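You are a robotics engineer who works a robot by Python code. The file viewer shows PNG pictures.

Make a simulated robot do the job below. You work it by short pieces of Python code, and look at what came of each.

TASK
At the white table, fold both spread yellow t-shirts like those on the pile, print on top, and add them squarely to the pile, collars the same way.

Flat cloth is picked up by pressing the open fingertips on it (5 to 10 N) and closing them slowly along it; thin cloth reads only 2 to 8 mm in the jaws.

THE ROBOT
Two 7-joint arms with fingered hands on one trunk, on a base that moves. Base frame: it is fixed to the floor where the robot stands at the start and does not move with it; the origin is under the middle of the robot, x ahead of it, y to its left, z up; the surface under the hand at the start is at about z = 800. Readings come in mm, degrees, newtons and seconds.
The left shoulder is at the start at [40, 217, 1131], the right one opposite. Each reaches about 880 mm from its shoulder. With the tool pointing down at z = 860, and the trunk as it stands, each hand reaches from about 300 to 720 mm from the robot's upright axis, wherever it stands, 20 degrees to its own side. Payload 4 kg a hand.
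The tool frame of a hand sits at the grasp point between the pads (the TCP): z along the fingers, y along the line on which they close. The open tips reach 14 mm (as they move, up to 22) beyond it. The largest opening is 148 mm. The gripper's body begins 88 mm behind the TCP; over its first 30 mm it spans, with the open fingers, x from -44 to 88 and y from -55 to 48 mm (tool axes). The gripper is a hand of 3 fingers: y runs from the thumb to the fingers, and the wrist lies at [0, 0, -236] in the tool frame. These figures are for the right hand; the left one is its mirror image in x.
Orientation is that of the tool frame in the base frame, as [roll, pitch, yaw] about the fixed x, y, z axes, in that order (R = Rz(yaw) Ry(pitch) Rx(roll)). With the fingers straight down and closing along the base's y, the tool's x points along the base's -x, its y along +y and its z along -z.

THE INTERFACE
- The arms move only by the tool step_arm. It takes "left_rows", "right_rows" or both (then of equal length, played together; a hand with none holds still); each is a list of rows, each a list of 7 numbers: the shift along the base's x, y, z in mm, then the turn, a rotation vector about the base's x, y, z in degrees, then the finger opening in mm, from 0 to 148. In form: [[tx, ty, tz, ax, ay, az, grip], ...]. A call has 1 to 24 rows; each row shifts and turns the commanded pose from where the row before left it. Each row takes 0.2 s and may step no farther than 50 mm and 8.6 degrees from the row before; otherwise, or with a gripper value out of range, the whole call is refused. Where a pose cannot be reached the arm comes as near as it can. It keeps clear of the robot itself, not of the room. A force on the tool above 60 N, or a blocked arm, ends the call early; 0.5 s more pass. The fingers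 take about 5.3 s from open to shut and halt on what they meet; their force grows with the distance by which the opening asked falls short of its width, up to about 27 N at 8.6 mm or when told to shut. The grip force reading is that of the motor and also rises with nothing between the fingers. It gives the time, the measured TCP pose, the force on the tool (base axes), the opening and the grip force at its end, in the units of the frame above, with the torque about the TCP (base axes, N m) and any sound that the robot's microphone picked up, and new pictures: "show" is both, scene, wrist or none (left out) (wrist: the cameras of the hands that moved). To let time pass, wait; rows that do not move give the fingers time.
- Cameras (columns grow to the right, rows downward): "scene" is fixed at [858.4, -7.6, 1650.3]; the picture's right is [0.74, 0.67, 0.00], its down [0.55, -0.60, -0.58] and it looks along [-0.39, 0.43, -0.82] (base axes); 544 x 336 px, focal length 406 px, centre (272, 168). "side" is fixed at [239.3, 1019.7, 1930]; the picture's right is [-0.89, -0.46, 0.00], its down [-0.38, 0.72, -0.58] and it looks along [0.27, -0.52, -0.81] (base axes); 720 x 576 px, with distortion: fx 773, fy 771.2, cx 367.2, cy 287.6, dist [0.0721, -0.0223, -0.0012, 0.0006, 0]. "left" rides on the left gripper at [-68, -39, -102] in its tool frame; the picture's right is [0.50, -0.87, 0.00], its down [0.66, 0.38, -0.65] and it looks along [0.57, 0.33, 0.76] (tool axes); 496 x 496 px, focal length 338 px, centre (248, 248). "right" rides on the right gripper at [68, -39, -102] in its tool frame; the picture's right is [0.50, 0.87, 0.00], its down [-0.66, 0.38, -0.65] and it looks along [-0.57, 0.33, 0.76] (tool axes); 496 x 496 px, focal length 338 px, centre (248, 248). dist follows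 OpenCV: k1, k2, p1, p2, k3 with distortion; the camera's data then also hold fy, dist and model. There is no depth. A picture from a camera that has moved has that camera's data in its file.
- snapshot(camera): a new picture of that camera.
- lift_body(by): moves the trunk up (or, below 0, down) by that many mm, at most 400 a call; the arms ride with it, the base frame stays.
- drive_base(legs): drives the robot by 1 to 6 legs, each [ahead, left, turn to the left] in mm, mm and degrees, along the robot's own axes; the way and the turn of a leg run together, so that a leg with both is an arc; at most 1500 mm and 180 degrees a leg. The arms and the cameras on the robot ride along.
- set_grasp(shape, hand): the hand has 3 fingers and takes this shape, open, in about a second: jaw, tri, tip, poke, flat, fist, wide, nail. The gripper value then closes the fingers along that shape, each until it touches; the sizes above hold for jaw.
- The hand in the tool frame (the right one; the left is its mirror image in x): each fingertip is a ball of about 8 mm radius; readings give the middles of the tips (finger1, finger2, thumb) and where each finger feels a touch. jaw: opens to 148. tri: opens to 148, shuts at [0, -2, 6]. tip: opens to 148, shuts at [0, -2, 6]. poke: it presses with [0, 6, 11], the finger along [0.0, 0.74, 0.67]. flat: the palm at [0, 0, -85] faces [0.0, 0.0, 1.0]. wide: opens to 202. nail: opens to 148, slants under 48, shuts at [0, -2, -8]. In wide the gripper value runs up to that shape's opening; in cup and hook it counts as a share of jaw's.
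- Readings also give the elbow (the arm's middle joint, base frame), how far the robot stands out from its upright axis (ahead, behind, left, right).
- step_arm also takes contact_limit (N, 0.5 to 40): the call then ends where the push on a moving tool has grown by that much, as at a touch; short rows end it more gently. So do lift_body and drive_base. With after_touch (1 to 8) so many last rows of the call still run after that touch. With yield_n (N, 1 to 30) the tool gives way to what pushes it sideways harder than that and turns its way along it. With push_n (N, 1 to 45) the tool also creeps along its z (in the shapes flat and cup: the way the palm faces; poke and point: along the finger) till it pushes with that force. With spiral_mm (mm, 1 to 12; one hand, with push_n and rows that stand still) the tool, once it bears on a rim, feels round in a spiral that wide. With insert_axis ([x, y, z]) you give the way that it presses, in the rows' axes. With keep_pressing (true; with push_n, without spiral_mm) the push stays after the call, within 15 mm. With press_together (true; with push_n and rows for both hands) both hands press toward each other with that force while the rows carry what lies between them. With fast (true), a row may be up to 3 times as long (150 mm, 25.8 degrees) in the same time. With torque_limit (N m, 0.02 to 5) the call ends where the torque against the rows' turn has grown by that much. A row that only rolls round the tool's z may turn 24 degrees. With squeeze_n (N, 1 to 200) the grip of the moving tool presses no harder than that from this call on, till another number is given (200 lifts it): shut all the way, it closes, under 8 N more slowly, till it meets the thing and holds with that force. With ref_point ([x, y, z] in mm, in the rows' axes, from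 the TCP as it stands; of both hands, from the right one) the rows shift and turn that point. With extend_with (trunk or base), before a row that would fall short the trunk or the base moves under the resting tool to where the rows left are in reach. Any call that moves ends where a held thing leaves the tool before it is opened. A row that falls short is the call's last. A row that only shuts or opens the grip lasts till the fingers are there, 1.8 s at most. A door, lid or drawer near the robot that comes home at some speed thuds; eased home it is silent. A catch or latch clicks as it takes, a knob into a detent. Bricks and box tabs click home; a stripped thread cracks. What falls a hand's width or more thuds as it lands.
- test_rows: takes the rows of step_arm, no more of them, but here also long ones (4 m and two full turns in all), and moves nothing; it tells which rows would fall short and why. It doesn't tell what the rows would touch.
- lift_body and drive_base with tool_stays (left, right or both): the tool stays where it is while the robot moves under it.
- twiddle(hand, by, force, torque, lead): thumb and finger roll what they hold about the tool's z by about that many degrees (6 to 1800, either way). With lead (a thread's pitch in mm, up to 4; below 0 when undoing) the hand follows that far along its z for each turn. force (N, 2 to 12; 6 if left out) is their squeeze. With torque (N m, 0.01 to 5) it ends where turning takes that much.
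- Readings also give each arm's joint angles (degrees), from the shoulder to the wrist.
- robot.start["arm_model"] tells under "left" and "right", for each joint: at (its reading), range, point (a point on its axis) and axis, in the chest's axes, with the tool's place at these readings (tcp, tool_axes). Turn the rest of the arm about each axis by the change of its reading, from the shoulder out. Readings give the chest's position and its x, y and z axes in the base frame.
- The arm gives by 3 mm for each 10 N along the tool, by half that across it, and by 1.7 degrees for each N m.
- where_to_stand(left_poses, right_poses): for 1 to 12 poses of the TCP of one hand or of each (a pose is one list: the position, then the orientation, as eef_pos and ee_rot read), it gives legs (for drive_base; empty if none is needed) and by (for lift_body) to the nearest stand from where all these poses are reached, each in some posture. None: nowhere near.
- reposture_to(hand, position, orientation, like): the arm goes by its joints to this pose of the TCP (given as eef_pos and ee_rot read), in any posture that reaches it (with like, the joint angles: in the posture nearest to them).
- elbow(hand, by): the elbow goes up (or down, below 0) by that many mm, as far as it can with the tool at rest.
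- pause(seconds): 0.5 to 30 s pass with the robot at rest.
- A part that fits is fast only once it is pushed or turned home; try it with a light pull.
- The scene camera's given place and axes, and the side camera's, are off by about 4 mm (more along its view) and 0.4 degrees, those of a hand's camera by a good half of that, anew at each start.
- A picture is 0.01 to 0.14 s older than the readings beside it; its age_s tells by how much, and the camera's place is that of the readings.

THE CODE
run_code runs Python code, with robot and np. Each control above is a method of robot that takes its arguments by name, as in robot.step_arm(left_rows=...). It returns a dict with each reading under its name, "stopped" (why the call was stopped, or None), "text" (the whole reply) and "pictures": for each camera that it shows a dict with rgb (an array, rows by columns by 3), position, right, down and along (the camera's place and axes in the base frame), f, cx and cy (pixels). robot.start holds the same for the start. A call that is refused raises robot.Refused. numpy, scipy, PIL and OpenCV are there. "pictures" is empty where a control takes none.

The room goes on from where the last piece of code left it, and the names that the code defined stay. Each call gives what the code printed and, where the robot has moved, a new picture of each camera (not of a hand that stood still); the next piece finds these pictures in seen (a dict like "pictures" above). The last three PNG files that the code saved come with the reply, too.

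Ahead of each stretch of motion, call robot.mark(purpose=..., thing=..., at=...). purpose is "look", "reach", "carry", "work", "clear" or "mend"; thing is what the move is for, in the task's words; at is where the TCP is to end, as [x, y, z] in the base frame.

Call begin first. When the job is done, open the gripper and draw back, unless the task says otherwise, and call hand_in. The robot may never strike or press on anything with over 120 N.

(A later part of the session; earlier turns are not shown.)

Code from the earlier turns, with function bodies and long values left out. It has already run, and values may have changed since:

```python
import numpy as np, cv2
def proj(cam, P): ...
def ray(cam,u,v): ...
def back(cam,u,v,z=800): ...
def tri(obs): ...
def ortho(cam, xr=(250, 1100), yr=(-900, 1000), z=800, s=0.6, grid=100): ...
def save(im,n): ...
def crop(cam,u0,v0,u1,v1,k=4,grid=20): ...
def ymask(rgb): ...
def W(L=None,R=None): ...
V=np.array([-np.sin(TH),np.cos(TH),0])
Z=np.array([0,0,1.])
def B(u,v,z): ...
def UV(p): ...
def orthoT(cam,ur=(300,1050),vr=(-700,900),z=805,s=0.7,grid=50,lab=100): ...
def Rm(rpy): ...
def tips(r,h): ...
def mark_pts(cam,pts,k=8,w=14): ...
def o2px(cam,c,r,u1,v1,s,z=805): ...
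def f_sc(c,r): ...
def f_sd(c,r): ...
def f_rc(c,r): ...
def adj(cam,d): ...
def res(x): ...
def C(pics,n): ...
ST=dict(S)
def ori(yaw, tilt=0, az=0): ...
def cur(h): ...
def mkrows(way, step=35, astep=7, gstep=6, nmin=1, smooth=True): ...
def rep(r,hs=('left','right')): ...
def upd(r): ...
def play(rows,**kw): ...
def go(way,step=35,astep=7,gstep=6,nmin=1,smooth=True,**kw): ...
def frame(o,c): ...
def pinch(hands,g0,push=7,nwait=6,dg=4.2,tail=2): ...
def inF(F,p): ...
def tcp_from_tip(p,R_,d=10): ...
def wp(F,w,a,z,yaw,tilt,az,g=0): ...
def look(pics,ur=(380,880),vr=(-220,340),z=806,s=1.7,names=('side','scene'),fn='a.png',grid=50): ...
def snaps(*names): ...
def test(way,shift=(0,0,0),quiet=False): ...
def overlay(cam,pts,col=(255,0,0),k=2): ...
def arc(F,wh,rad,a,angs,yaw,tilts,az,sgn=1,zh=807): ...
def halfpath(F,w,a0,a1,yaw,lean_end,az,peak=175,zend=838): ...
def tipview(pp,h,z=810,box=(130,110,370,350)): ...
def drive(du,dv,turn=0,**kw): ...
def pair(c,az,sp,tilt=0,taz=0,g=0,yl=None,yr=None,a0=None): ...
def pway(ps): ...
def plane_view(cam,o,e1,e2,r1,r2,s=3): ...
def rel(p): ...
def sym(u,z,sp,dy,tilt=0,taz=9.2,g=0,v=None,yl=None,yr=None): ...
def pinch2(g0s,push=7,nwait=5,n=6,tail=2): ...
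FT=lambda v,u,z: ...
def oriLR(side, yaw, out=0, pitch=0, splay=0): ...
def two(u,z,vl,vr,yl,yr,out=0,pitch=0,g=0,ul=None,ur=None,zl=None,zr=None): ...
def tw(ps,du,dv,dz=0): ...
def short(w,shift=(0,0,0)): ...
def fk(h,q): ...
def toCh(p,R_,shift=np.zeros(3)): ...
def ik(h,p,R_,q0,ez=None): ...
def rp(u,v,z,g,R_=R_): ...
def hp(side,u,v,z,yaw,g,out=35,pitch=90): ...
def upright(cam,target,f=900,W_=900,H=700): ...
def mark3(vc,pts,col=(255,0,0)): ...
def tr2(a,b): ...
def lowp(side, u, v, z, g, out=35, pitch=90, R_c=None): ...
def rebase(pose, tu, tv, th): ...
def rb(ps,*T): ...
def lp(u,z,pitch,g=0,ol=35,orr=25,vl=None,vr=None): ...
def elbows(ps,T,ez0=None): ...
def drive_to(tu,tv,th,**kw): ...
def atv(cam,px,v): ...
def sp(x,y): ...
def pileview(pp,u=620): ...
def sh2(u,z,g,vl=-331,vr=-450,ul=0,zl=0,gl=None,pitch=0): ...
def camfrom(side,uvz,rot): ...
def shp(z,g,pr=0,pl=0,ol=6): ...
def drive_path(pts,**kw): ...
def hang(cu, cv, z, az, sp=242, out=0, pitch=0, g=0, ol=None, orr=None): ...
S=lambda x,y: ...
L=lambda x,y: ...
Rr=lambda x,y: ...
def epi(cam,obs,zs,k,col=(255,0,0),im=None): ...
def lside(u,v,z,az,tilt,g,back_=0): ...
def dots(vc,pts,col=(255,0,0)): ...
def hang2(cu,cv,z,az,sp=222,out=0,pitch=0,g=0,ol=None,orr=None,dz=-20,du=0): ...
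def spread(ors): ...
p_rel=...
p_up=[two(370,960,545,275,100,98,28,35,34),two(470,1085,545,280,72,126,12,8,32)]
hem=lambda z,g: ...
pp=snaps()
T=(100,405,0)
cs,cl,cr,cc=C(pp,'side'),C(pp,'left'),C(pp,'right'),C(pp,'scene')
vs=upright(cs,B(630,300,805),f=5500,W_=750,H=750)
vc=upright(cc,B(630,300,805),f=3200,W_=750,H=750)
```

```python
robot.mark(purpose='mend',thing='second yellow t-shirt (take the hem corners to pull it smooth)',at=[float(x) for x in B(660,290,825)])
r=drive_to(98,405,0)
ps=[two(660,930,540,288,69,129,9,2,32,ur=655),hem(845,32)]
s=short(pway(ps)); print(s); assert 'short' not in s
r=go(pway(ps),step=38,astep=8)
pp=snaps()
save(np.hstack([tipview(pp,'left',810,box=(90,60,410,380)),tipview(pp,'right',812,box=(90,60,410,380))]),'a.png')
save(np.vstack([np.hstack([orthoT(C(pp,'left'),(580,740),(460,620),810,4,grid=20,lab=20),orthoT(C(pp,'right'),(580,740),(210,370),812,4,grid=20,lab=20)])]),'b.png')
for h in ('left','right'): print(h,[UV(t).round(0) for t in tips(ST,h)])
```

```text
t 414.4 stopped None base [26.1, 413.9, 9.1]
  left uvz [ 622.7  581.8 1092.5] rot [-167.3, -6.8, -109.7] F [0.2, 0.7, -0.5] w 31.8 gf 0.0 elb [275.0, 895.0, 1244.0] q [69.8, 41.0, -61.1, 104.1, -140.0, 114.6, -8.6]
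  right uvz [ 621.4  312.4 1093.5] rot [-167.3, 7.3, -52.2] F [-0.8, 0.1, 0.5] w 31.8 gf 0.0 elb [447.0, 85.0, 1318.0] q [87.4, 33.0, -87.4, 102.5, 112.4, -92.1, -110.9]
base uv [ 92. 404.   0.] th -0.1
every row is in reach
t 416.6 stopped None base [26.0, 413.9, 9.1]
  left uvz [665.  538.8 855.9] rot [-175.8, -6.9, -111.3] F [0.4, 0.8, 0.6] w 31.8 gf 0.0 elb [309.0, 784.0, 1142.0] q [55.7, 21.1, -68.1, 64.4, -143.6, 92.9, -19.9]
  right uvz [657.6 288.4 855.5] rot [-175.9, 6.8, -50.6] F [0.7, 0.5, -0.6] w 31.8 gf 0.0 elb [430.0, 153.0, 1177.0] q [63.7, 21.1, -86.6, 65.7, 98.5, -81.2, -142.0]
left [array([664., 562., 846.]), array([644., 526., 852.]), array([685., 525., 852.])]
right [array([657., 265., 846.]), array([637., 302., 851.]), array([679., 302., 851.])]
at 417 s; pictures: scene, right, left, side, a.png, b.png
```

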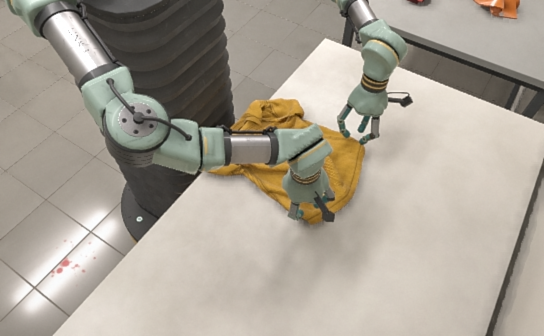

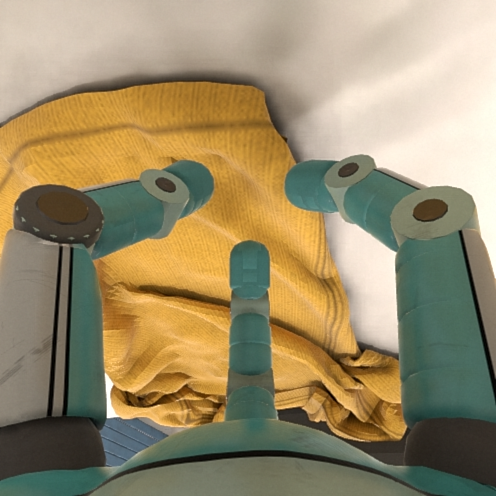

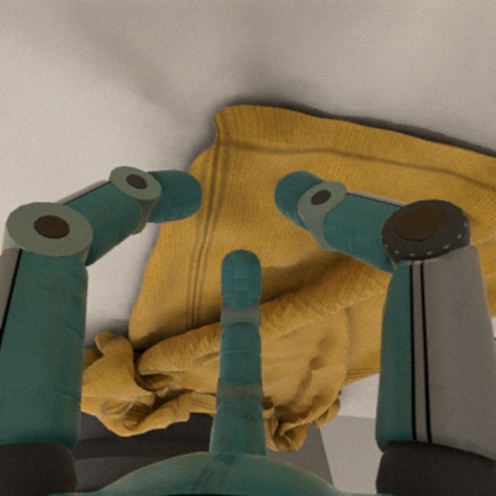

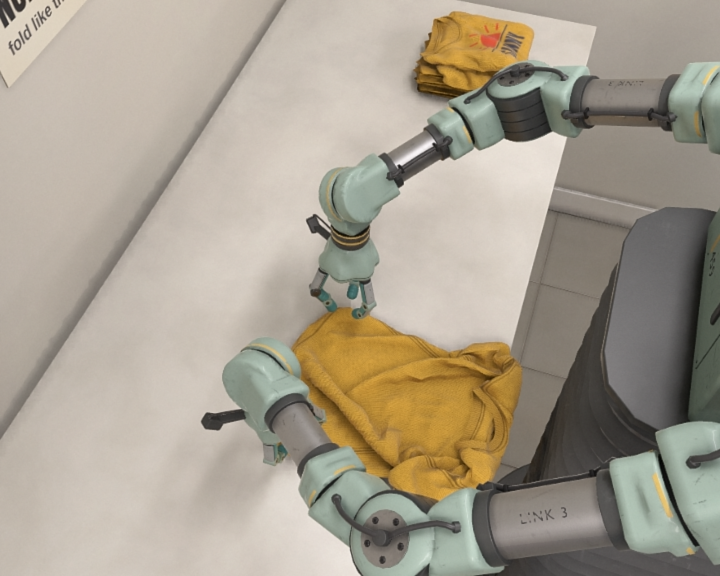

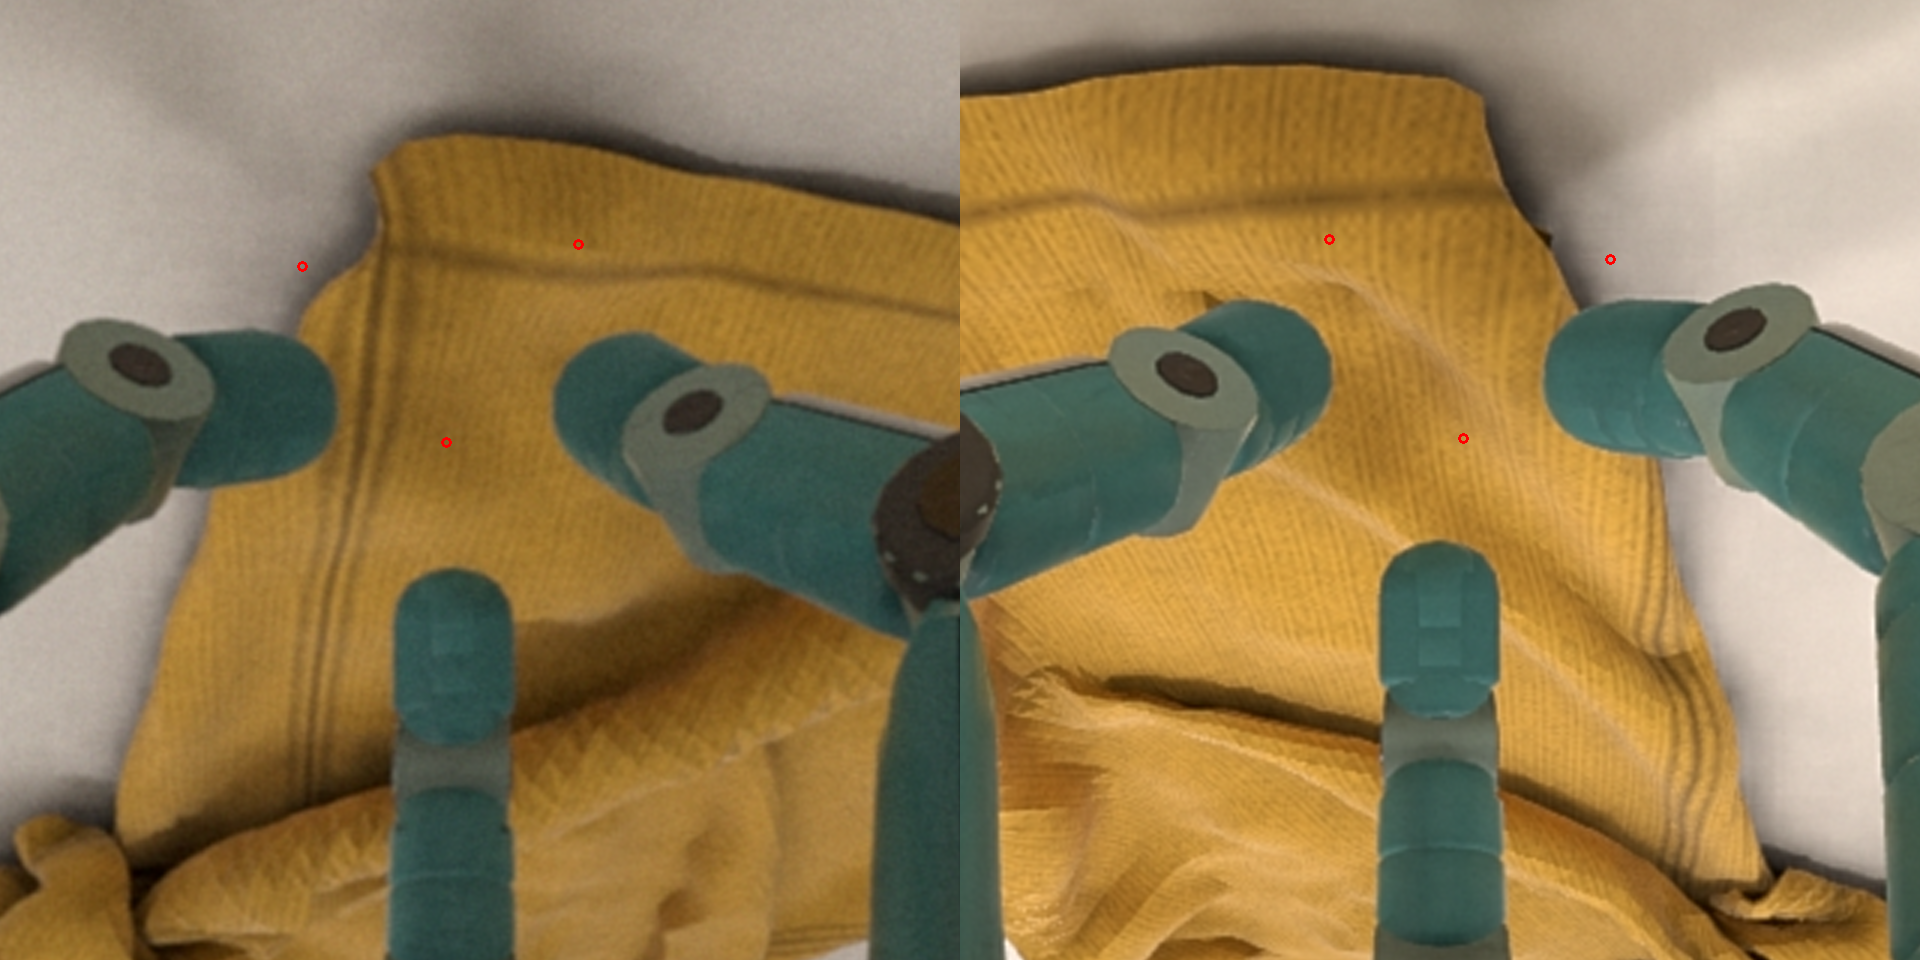

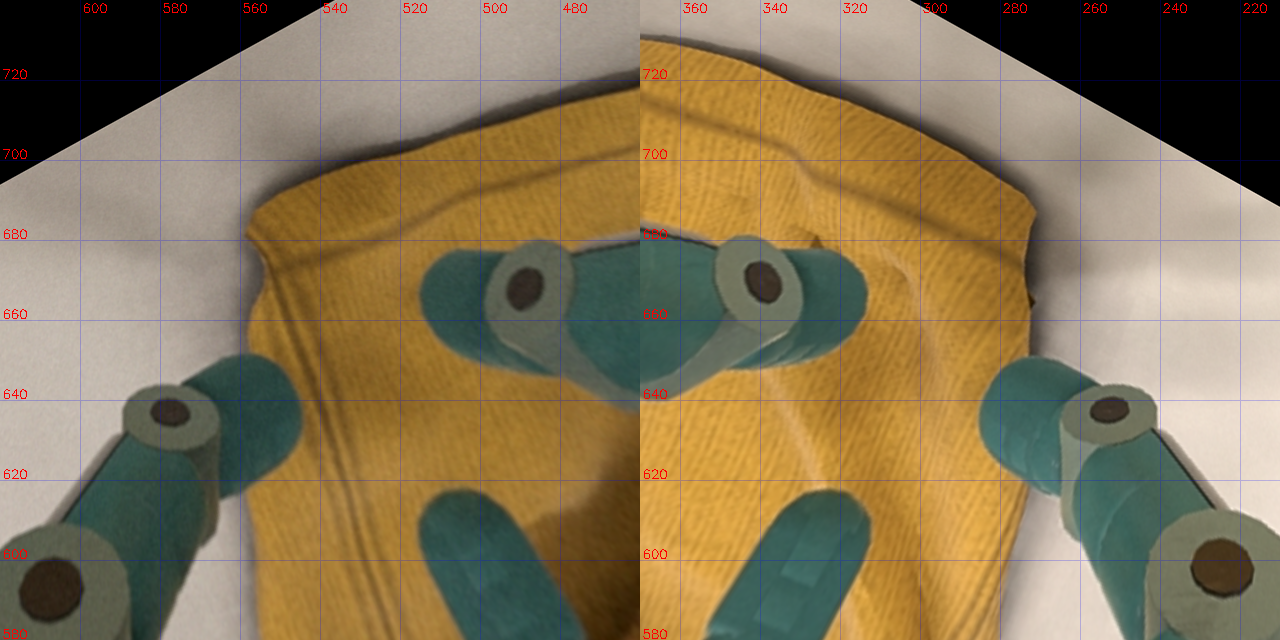

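```python
r=go(pway([two(658,818,539,288,69,129,8,0,36,ur=652)]),step=14,gstep=4)
r=pinch2({'left':36,'right':36},push=6,nwait=5,n=8)
pp=snaps('left','right')
save(np.hstack([tipview(pp,'left',810,box=(90,60,410,380)),tipview(pp,'right',812,box=(90,60,410,380))]),'a.png')
```

```text
t 418.1 stopped None base [26.0, 413.9, 9.1]
  left uvz [658.  540.5 828.2] rot [-175.8, -6.9, -111.3] F [0.3, 0.4, 0.6] w 34.2 gf 0.1 elb [302.0, 779.0, 1129.0] q [53.2, 20.4, -67.9, 62.1, -143.7, 89.4, -20.0]
  right uvz [653.  286.1 828.1] rot [-175.9, 7.0, -50.7] F [0.4, -0.1, 0.3] w 34.3 gf 0.0 elb [423.0, 158.0, 1161.0] q [61.0, 20.1, -86.2, 62.5, 96.3, -78.3, -145.0]
t 423.1 stopped None base [26.0, 413.9, 9.1]
  left uvz [658.  538.1 812.6] rot [-175.7, -6.9, -111.3] F [0.8, 1.3, 5.4] w 17.3 gf 26.5 elb [303.0, 769.0, 1122.0] q [52.2, 18.8, -67.8, 58.5, -143.4, 86.9, -20.8]
  right uvz [652.7 289.5 812.7] rot [-175.7, 7.0, -50.6] F [1.0, 0.6, 5.3] w 14.8 gf 26.3 elb [419.0, 168.0, 1152.0] q [59.5, 18.5, -85.8, 59.1, 95.1, -76.6, -147.5]
at 423 s; pictures: scene, right, left, side, a.png
```

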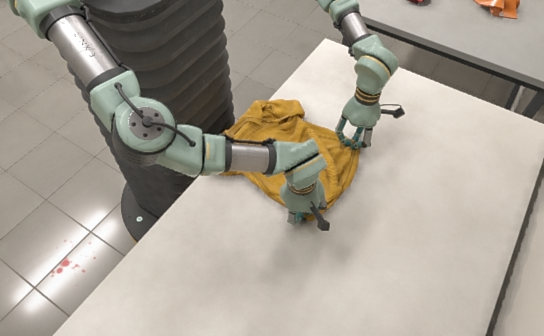

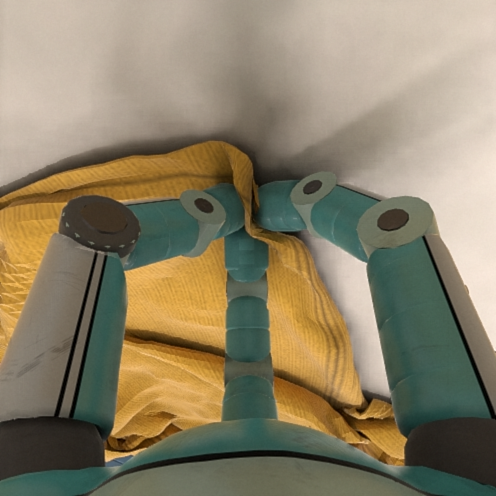

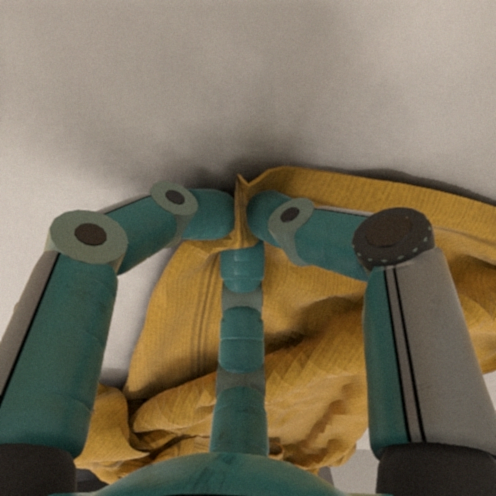

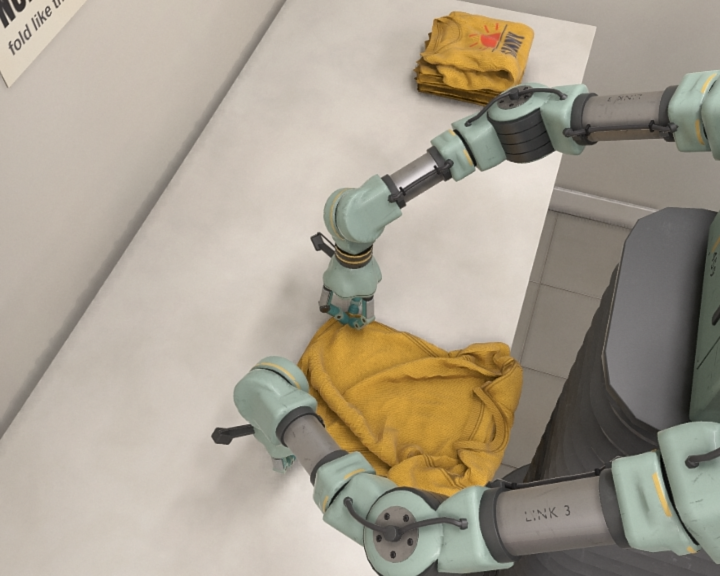

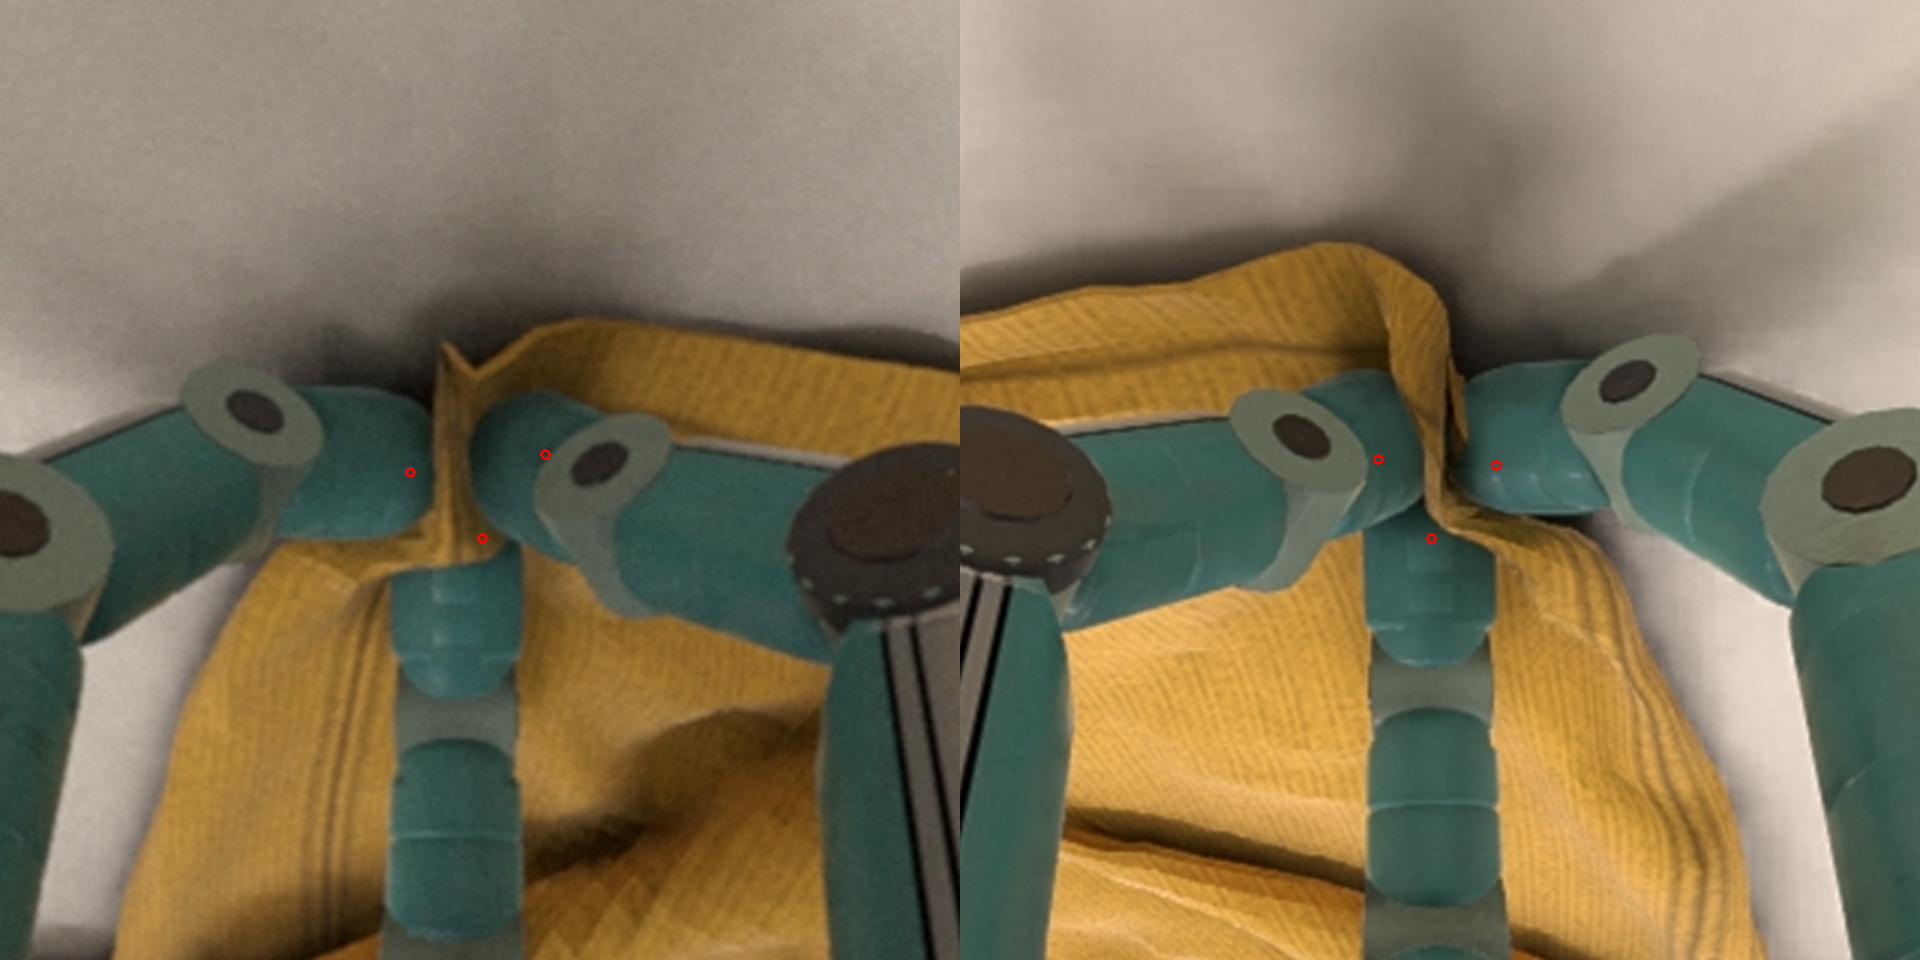

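```python
def hm(u,z,sp,out=8,pitch=0,vc_=412,g=0,dr=-5): return two(u,z,vc_+sp/2,vc_-sp/2,69,129,out,pitch,g,ur=u+dr)
ps=[hm(655,850,256,10),hm(620,950,270,16),hm(560,1080,276,22,4,dr=0)]
s=short(pway(ps)); print(s); assert 'short' not in s
robot.mark(purpose='mend',thing='second yellow t-shirt (lift the hem to shake out the wrinkles)',at=[float(x) for x in ps[-1][1][0]])
r=go(pway(ps),step=28,astep=6)
pp=snaps()
cs,cl,cr,cc=C(pp,'side'),C(pp,'left'),C(pp,'right'),C(pp,'scene')
vs=upright(cs,B(520,410,920),f=2200,W_=750,H=900); vc=upright(cc,B(520,410,920),f=1500,W_=750,H=900)
save(np.hstack([vs['rgb'],vc['rgb']]),'a.png')
```

```text
every row is in reach
t 426.0 stopped None base [26.0, 413.9, 9.1]
  left uvz [ 559.4  553.8 1086.4] rot [-165.4, -16.6, -113.8] F [1.0, -0.2, -0.5] w 13.6 gf 12.3 elb [247.0, 909.0, 1217.0] q [62.1, 44.4, -55.2, 114.2, -131.1, 108.9, -3.1]
  right uvz [ 559.5  269.9 1086.6] rot [-165.3, 17.0, -48.1] F [0.7, 1.3, -1.1] w 12.6 gf 12.1 elb [404.0, 5.0, 1286.0] q [79.2, 46.8, -79.8, 114.0, 115.1, -87.2, -119.5]
at 426 s; pictures: scene, right, left, side, a.png
```

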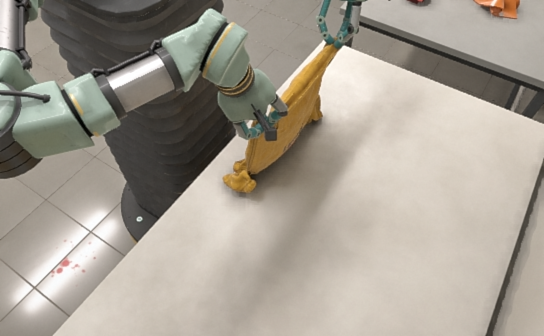

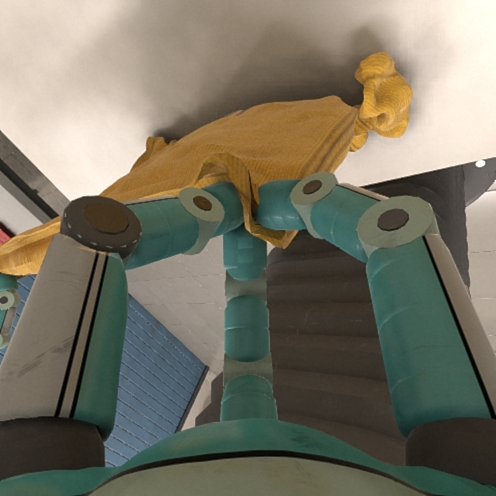

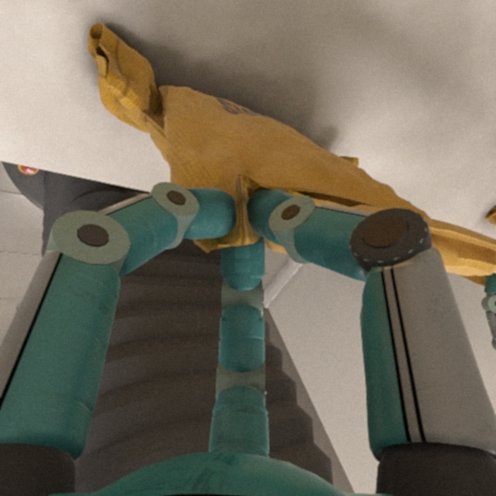

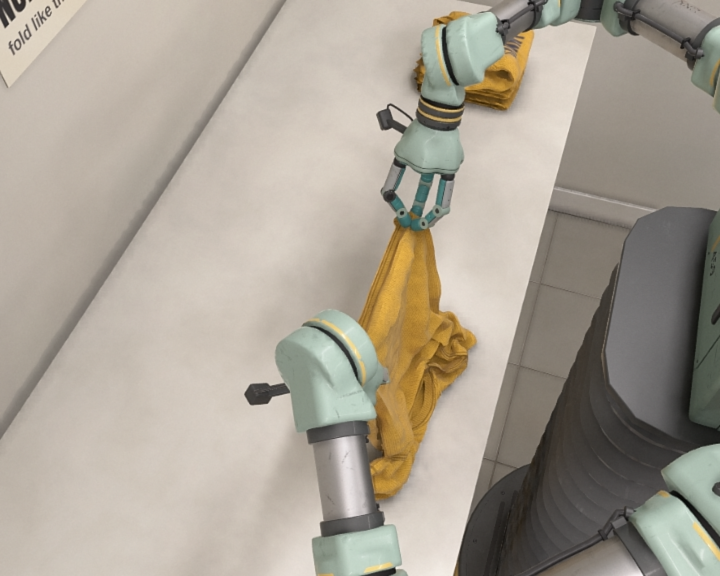

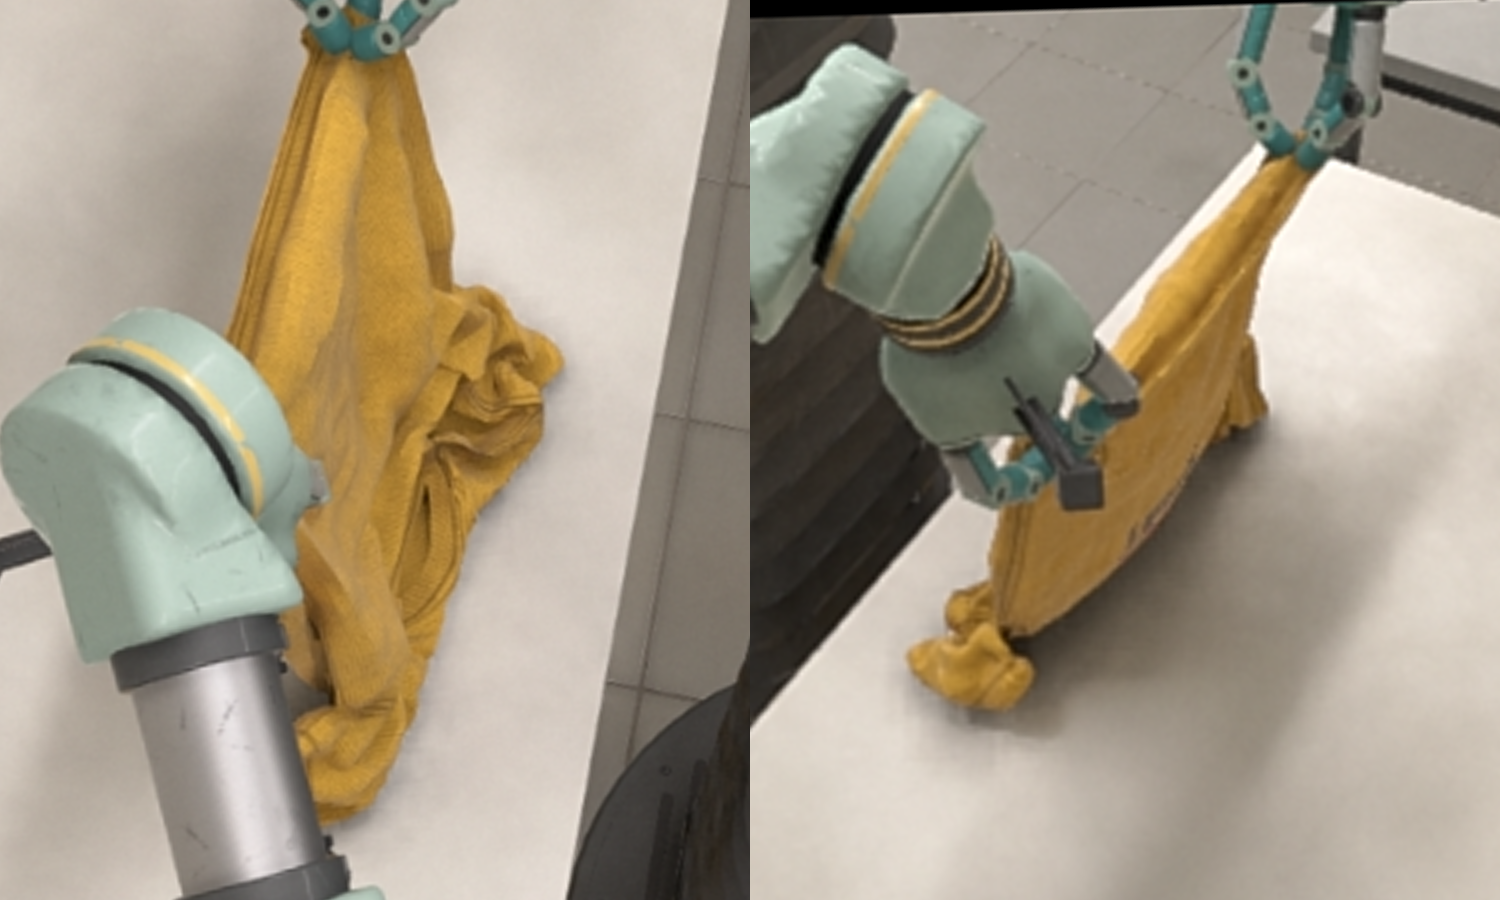

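```python
ps=[hm(535,1180,274,26,6,dr=0),hm(520,1275,274,30,8,dr=0)]
s=short(pway(ps)); print(s); assert 'short' not in s
robot.mark(purpose='mend',thing='second yellow t-shirt (lift the hem to shake out the wrinkles)',at=[float(x) for x in ps[-1][1][0]])
r=go(pway(ps),step=28,astep=6)
pp=snaps()
cs,cl,cr,cc=C(pp,'side'),C(pp,'left'),C(pp,'right'),C(pp,'scene')
vs=upright(cs,B(520,410,1000),f=1900,W_=750,H=900); vc=upright(cc,B(520,410,1000),f=1200,W_=750,H=900)
save(np.hstack([vs['rgb'],vc['rgb']]),'a.png')
```

```text
every row is in reach
t 429.1 stopped None base [26.0, 413.9, 9.1]
  left uvz [ 518.4  553.6 1284.3] rot [-156.5, -21.0, -117.5] F [0.7, 0.0, -0.9] w 13.6 gf 12.3 elb [258.0, 922.0, 1307.0] q [79.7, 46.0, -41.4, 119.0, -115.9, 121.2, 1.6]
  right uvz [ 518.7  270.2 1283.7] rot [-157.2, 21.2, -44.6] F [-1.0, 0.7, -0.8] w 12.6 gf 12.4 elb [384.0, -22.0, 1387.0] q [100.4, 51.7, -71.8, 118.7, 140.3, -94.3, -112.2]
at 429 s; pictures: scene, right, left, side, a.png
```

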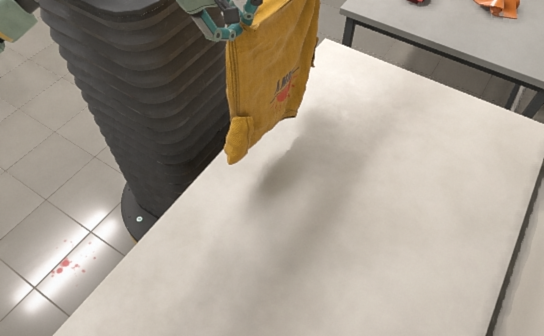

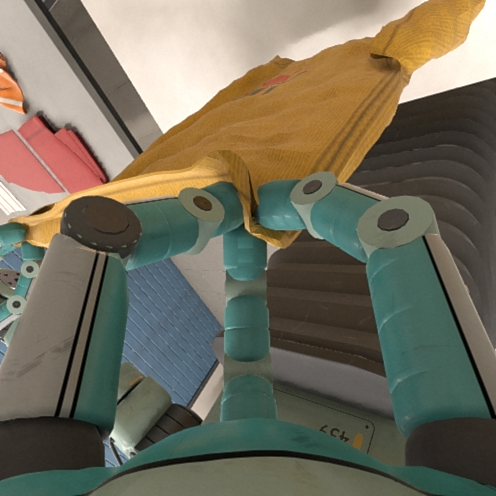

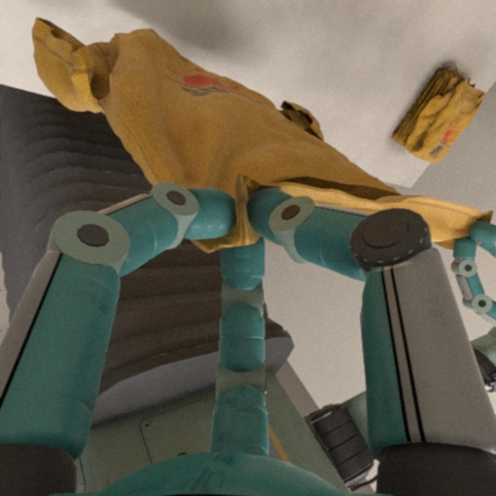

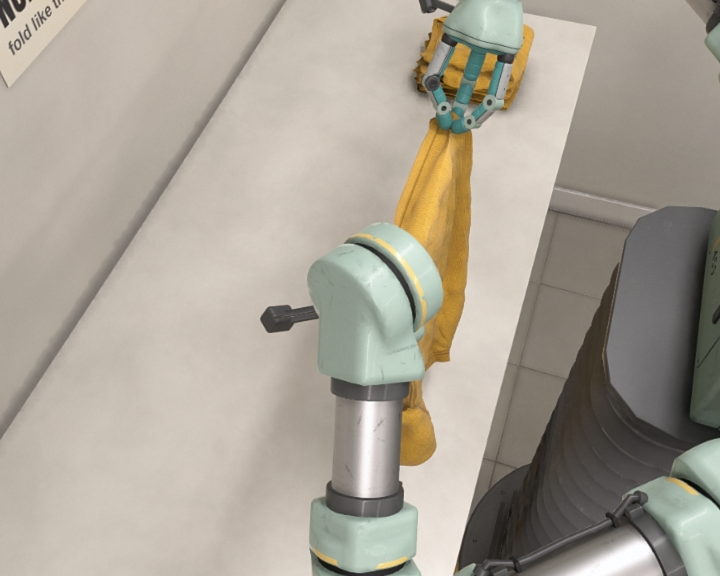

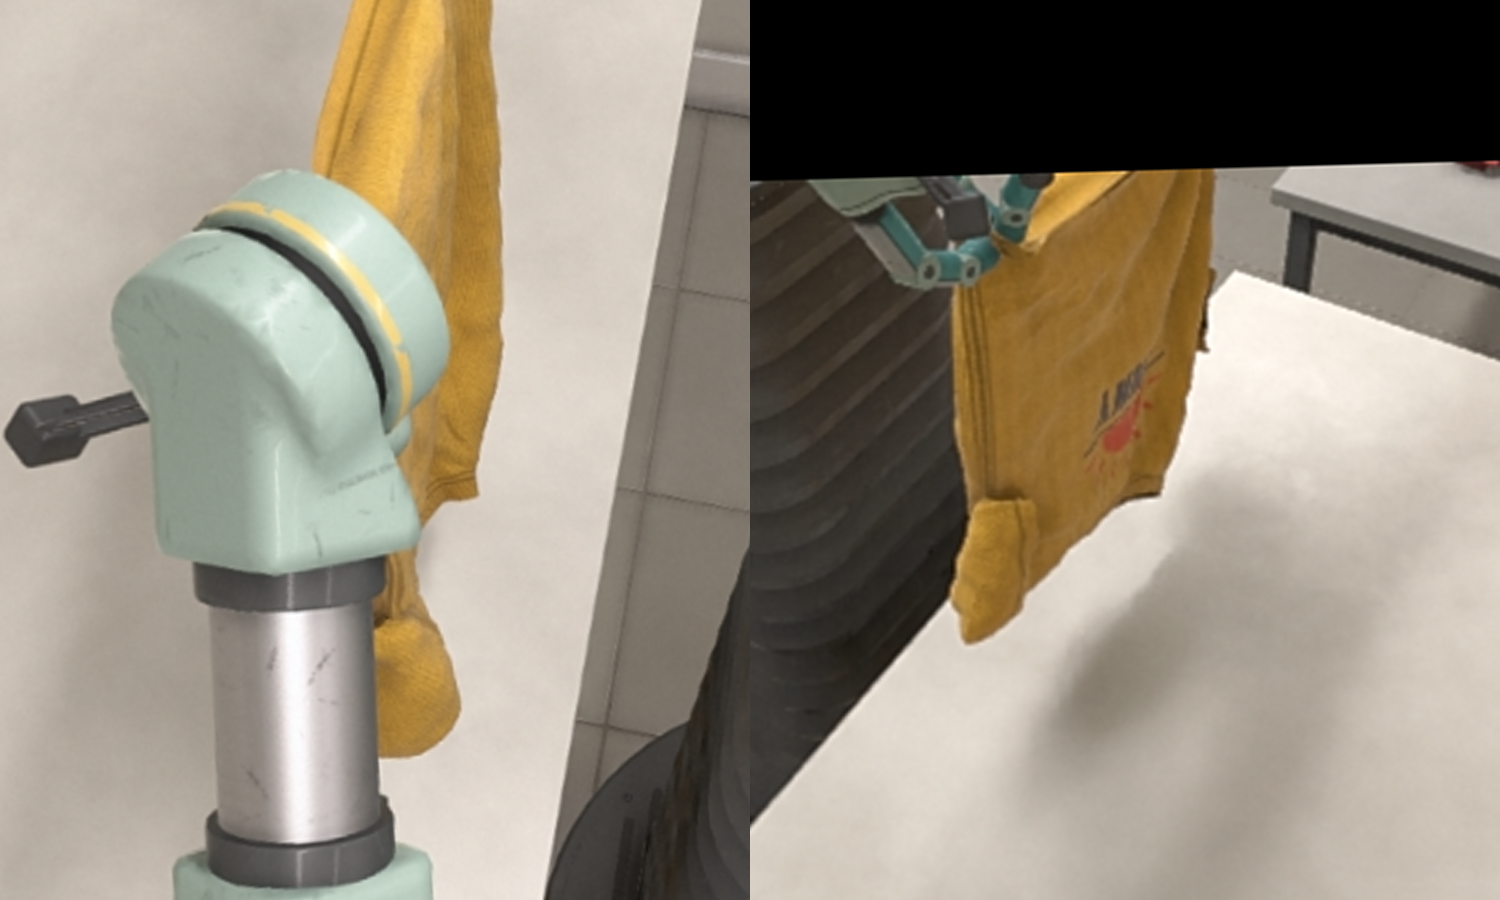

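```python
for o in ([(vc,410,495),(cl,152,30)],[(vs,475,495),(cr,275,57)]):
    p,e=tri(o); print(UV(p).round(),np.round(e,1))
T1=(-95,404,0); T2=(100,404,0); DZ=150
def lay1(): return [hm(365,1130,274,28,8,dr=0),hm(450,1075,274,25,8,dr=0),hm(545,990,274,22,10,dr=0)]
def lay2(): return [hm(640,905,274,18,10,dr=0),hm(715,845,274,14,10,dr=0),hm(738,818,274,12,10,dr=-3)]
print(short(pway(rb(tw(lay1(),0,0,-DZ),*T1)+rb(tw(lay1()[-1:]+lay2(),0,0,-DZ),*T2))))
```

```text
[526. 458. 907.] [0.1 0.1]
[497. 419. 975.] [37.3 37.3]
every row is in reach
at 430 s; pictures: scene, side
```

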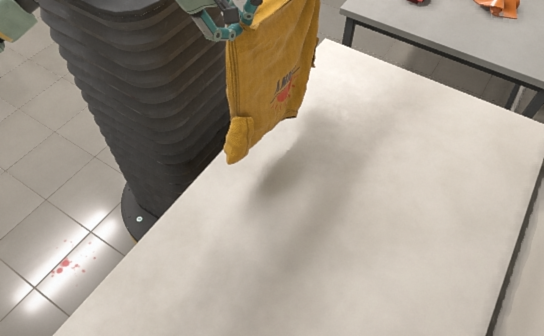

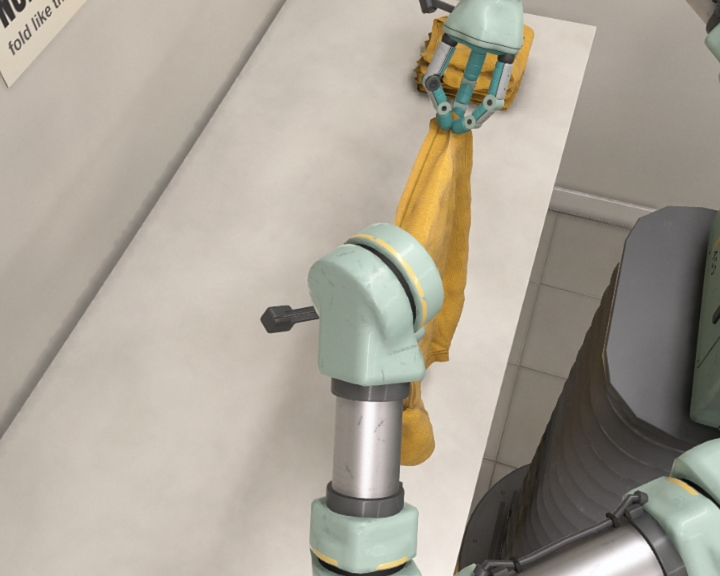

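```python
pp=snaps()
cs,cl,cr,cc=C(pp,'side'),C(pp,'left'),C(pp,'right'),C(pp,'scene')
ims=[plane_view(c,B(520,0,0),V,Z,(130,690),(820,1300),s=1.15) for c in (cc,cl,cr)]
save(np.hstack(ims),'a.png')
save(np.vstack([cv2.resize(pp['left']['rgb'][0:170,0:400],None,fx=3.2,fy=3.2,interpolation=cv2.INTER_CUBIC),cv2.resize(pp['right']['rgb'][0:170,96:496],None,fx=3.2,fy=3.2,interpolation=cv2.INTER_CUBIC)]),'b.png')
save(cv2.resize(pp['scene']['rgb'][0:180,200:340],None,fx=5,fy=5,interpolation=cv2.INTER_CUBIC),'c.png')
```

```text
at 430 s; pictures: a.png, b.png, c.png
```

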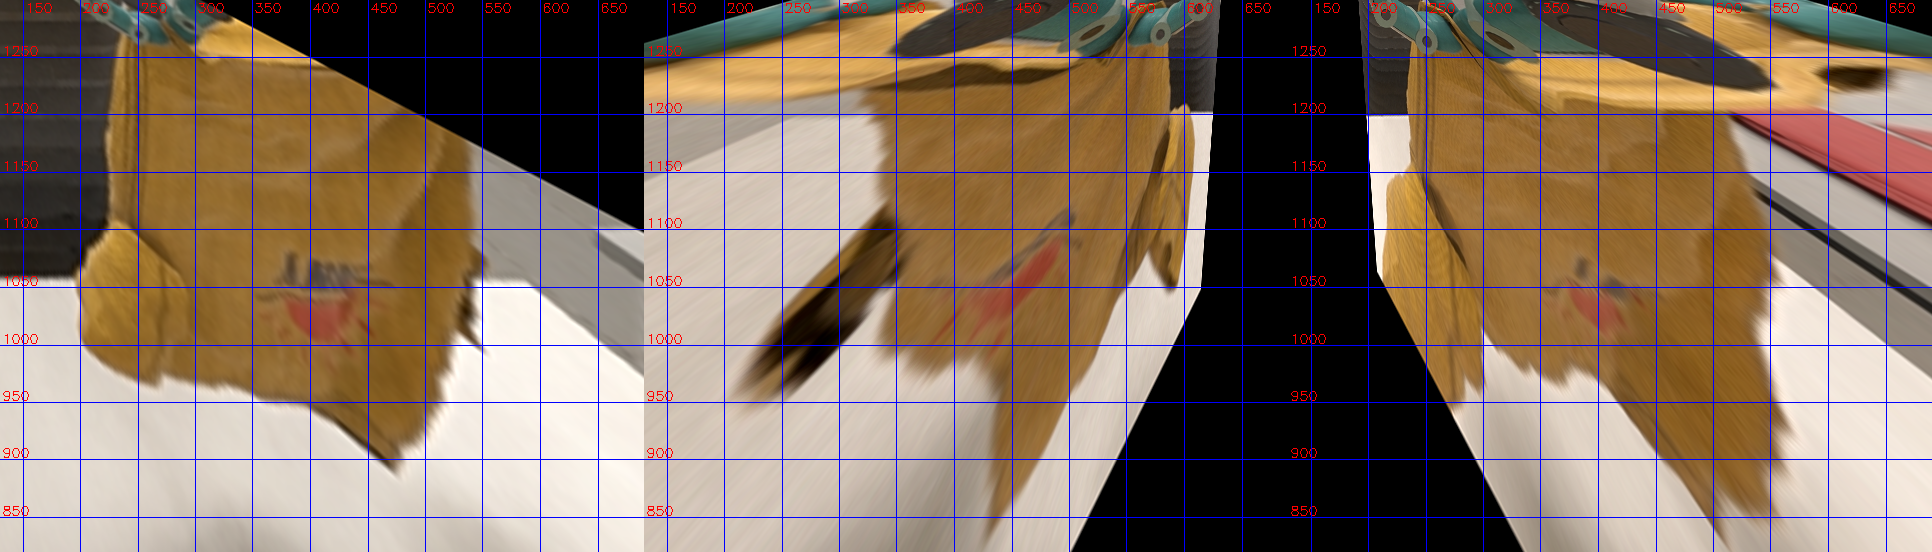

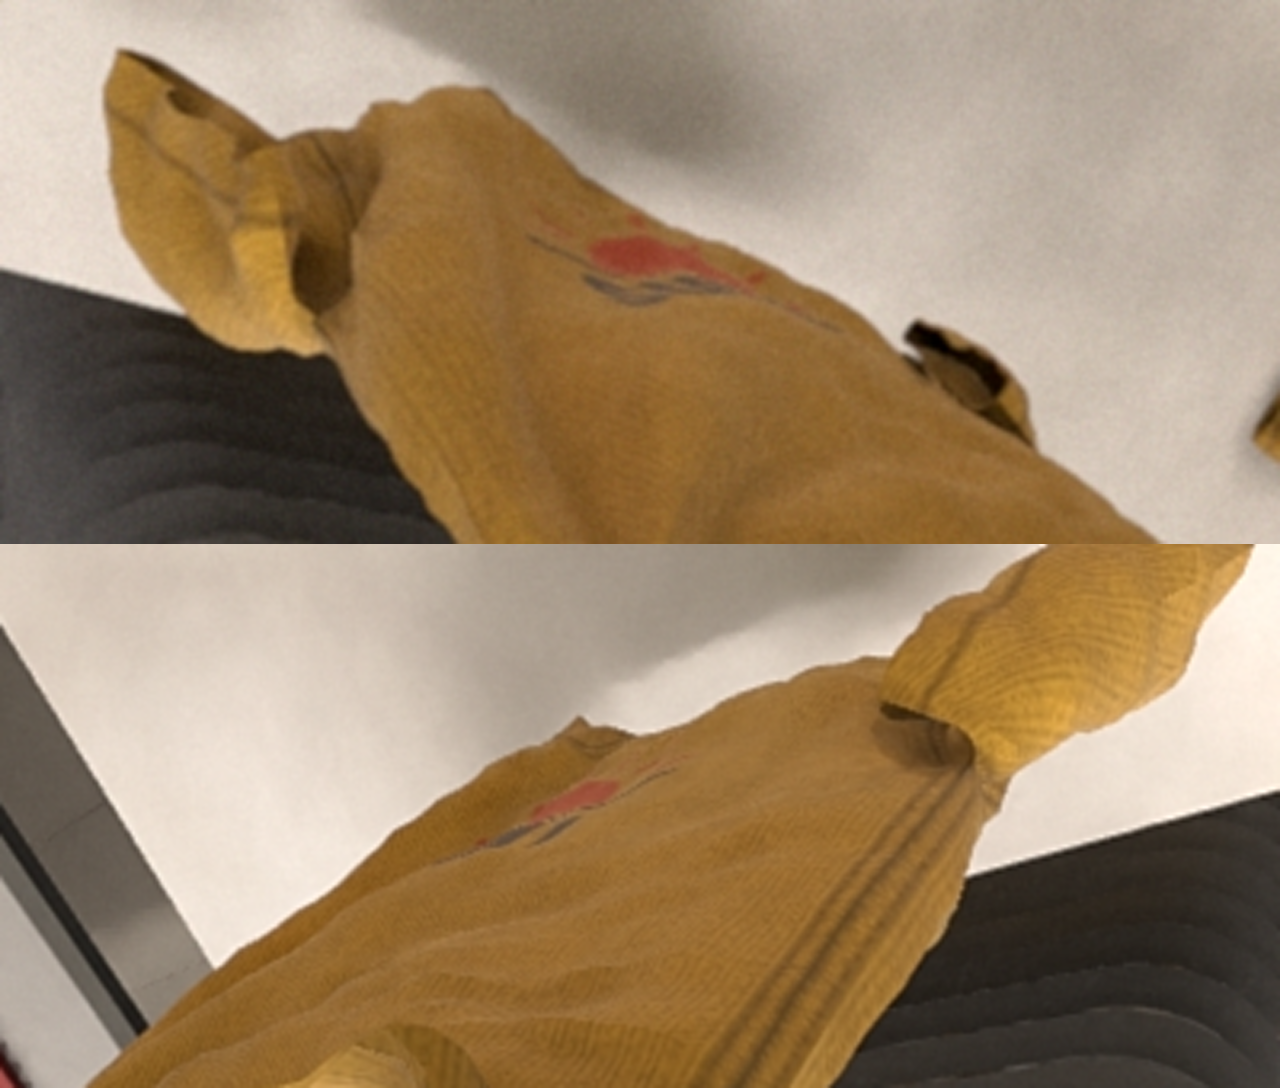

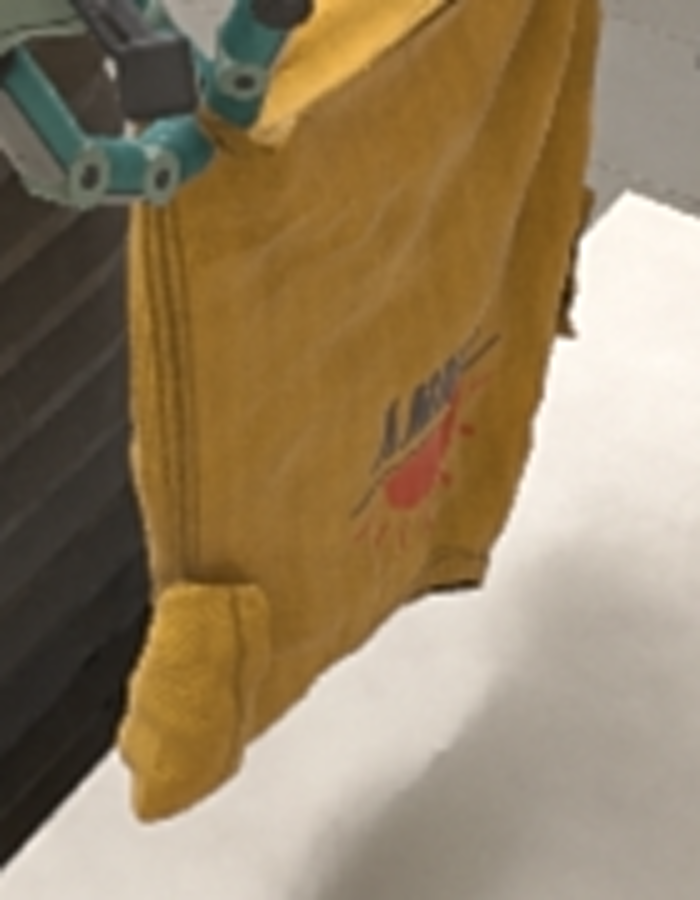

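```python
robot.mark(purpose='mend',thing='second yellow t-shirt (lay it flat again, print down)',at=[float(x) for x in B(330,270,1134)])
r=drive(-186,0)
assert not r['stopped']
r=upd(robot.lift_body(by=-150)); rep(r); print(r['trunk travel left (down, up)'])
pp=snaps()
cs,cl,cr,cc=C(pp,'side'),C(pp,'left'),C(pp,'right'),C(pp,'scene')
vs=upright(cs,B(340,410,900),f=2000,W_=750,H=900); vc=upright(cc,B(340,410,900),f=1500,W_=750,H=900)
save(np.hstack([vs['rgb'],vc['rgb']]),'a.png')
```

```text
t 432.6 stopped None base [-161.0, 386.4, 9.1]
  left uvz [ 334.1  553.6 1283.5] rot [-156.5, -21.1, -117.6] F [0.1, 0.5, -0.1] w 13.6 gf 11.8 elb [75.0, 892.0, 1307.0] q [79.6, 46.1, -41.4, 118.9, -115.9, 121.1, 1.5]
  right uvz [ 333.9  270.2 1282.7] rot [-157.3, 21.2, -44.7] F [-1.1, 1.6, 0.4] w 12.6 gf 12.1 elb [199.0, -51.0, 1387.0] q [100.3, 51.7, -71.8, 118.7, 140.3, -94.3, -112.2]
base uv [-97. 407.   0.]
t 435.4 stopped None base [-161.0, 386.4, 9.1]
  left uvz [ 332.1  553.6 1134.7] rot [-156.4, -21.0, -117.6] F [0.9, 0.3, -0.8] w 13.6 gf 12.3 elb [75.0, 892.0, 1157.0] q [79.8, 46.1, -41.5, 118.9, -115.8, 121.1, 1.6]
  right uvz [ 332.2  270.4 1134. ] rot [-157.2, 21.2, -44.7] F [-0.1, 0.8, -0.3] w 12.6 gf 12.1 elb [199.0, -51.0, 1237.0] q [100.4, 51.6, -71.8, 118.6, 140.3, -94.3, -112.2]
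[-353.0, 152.0]
at 436 s; pictures: scene, right, left, side, a.png
```

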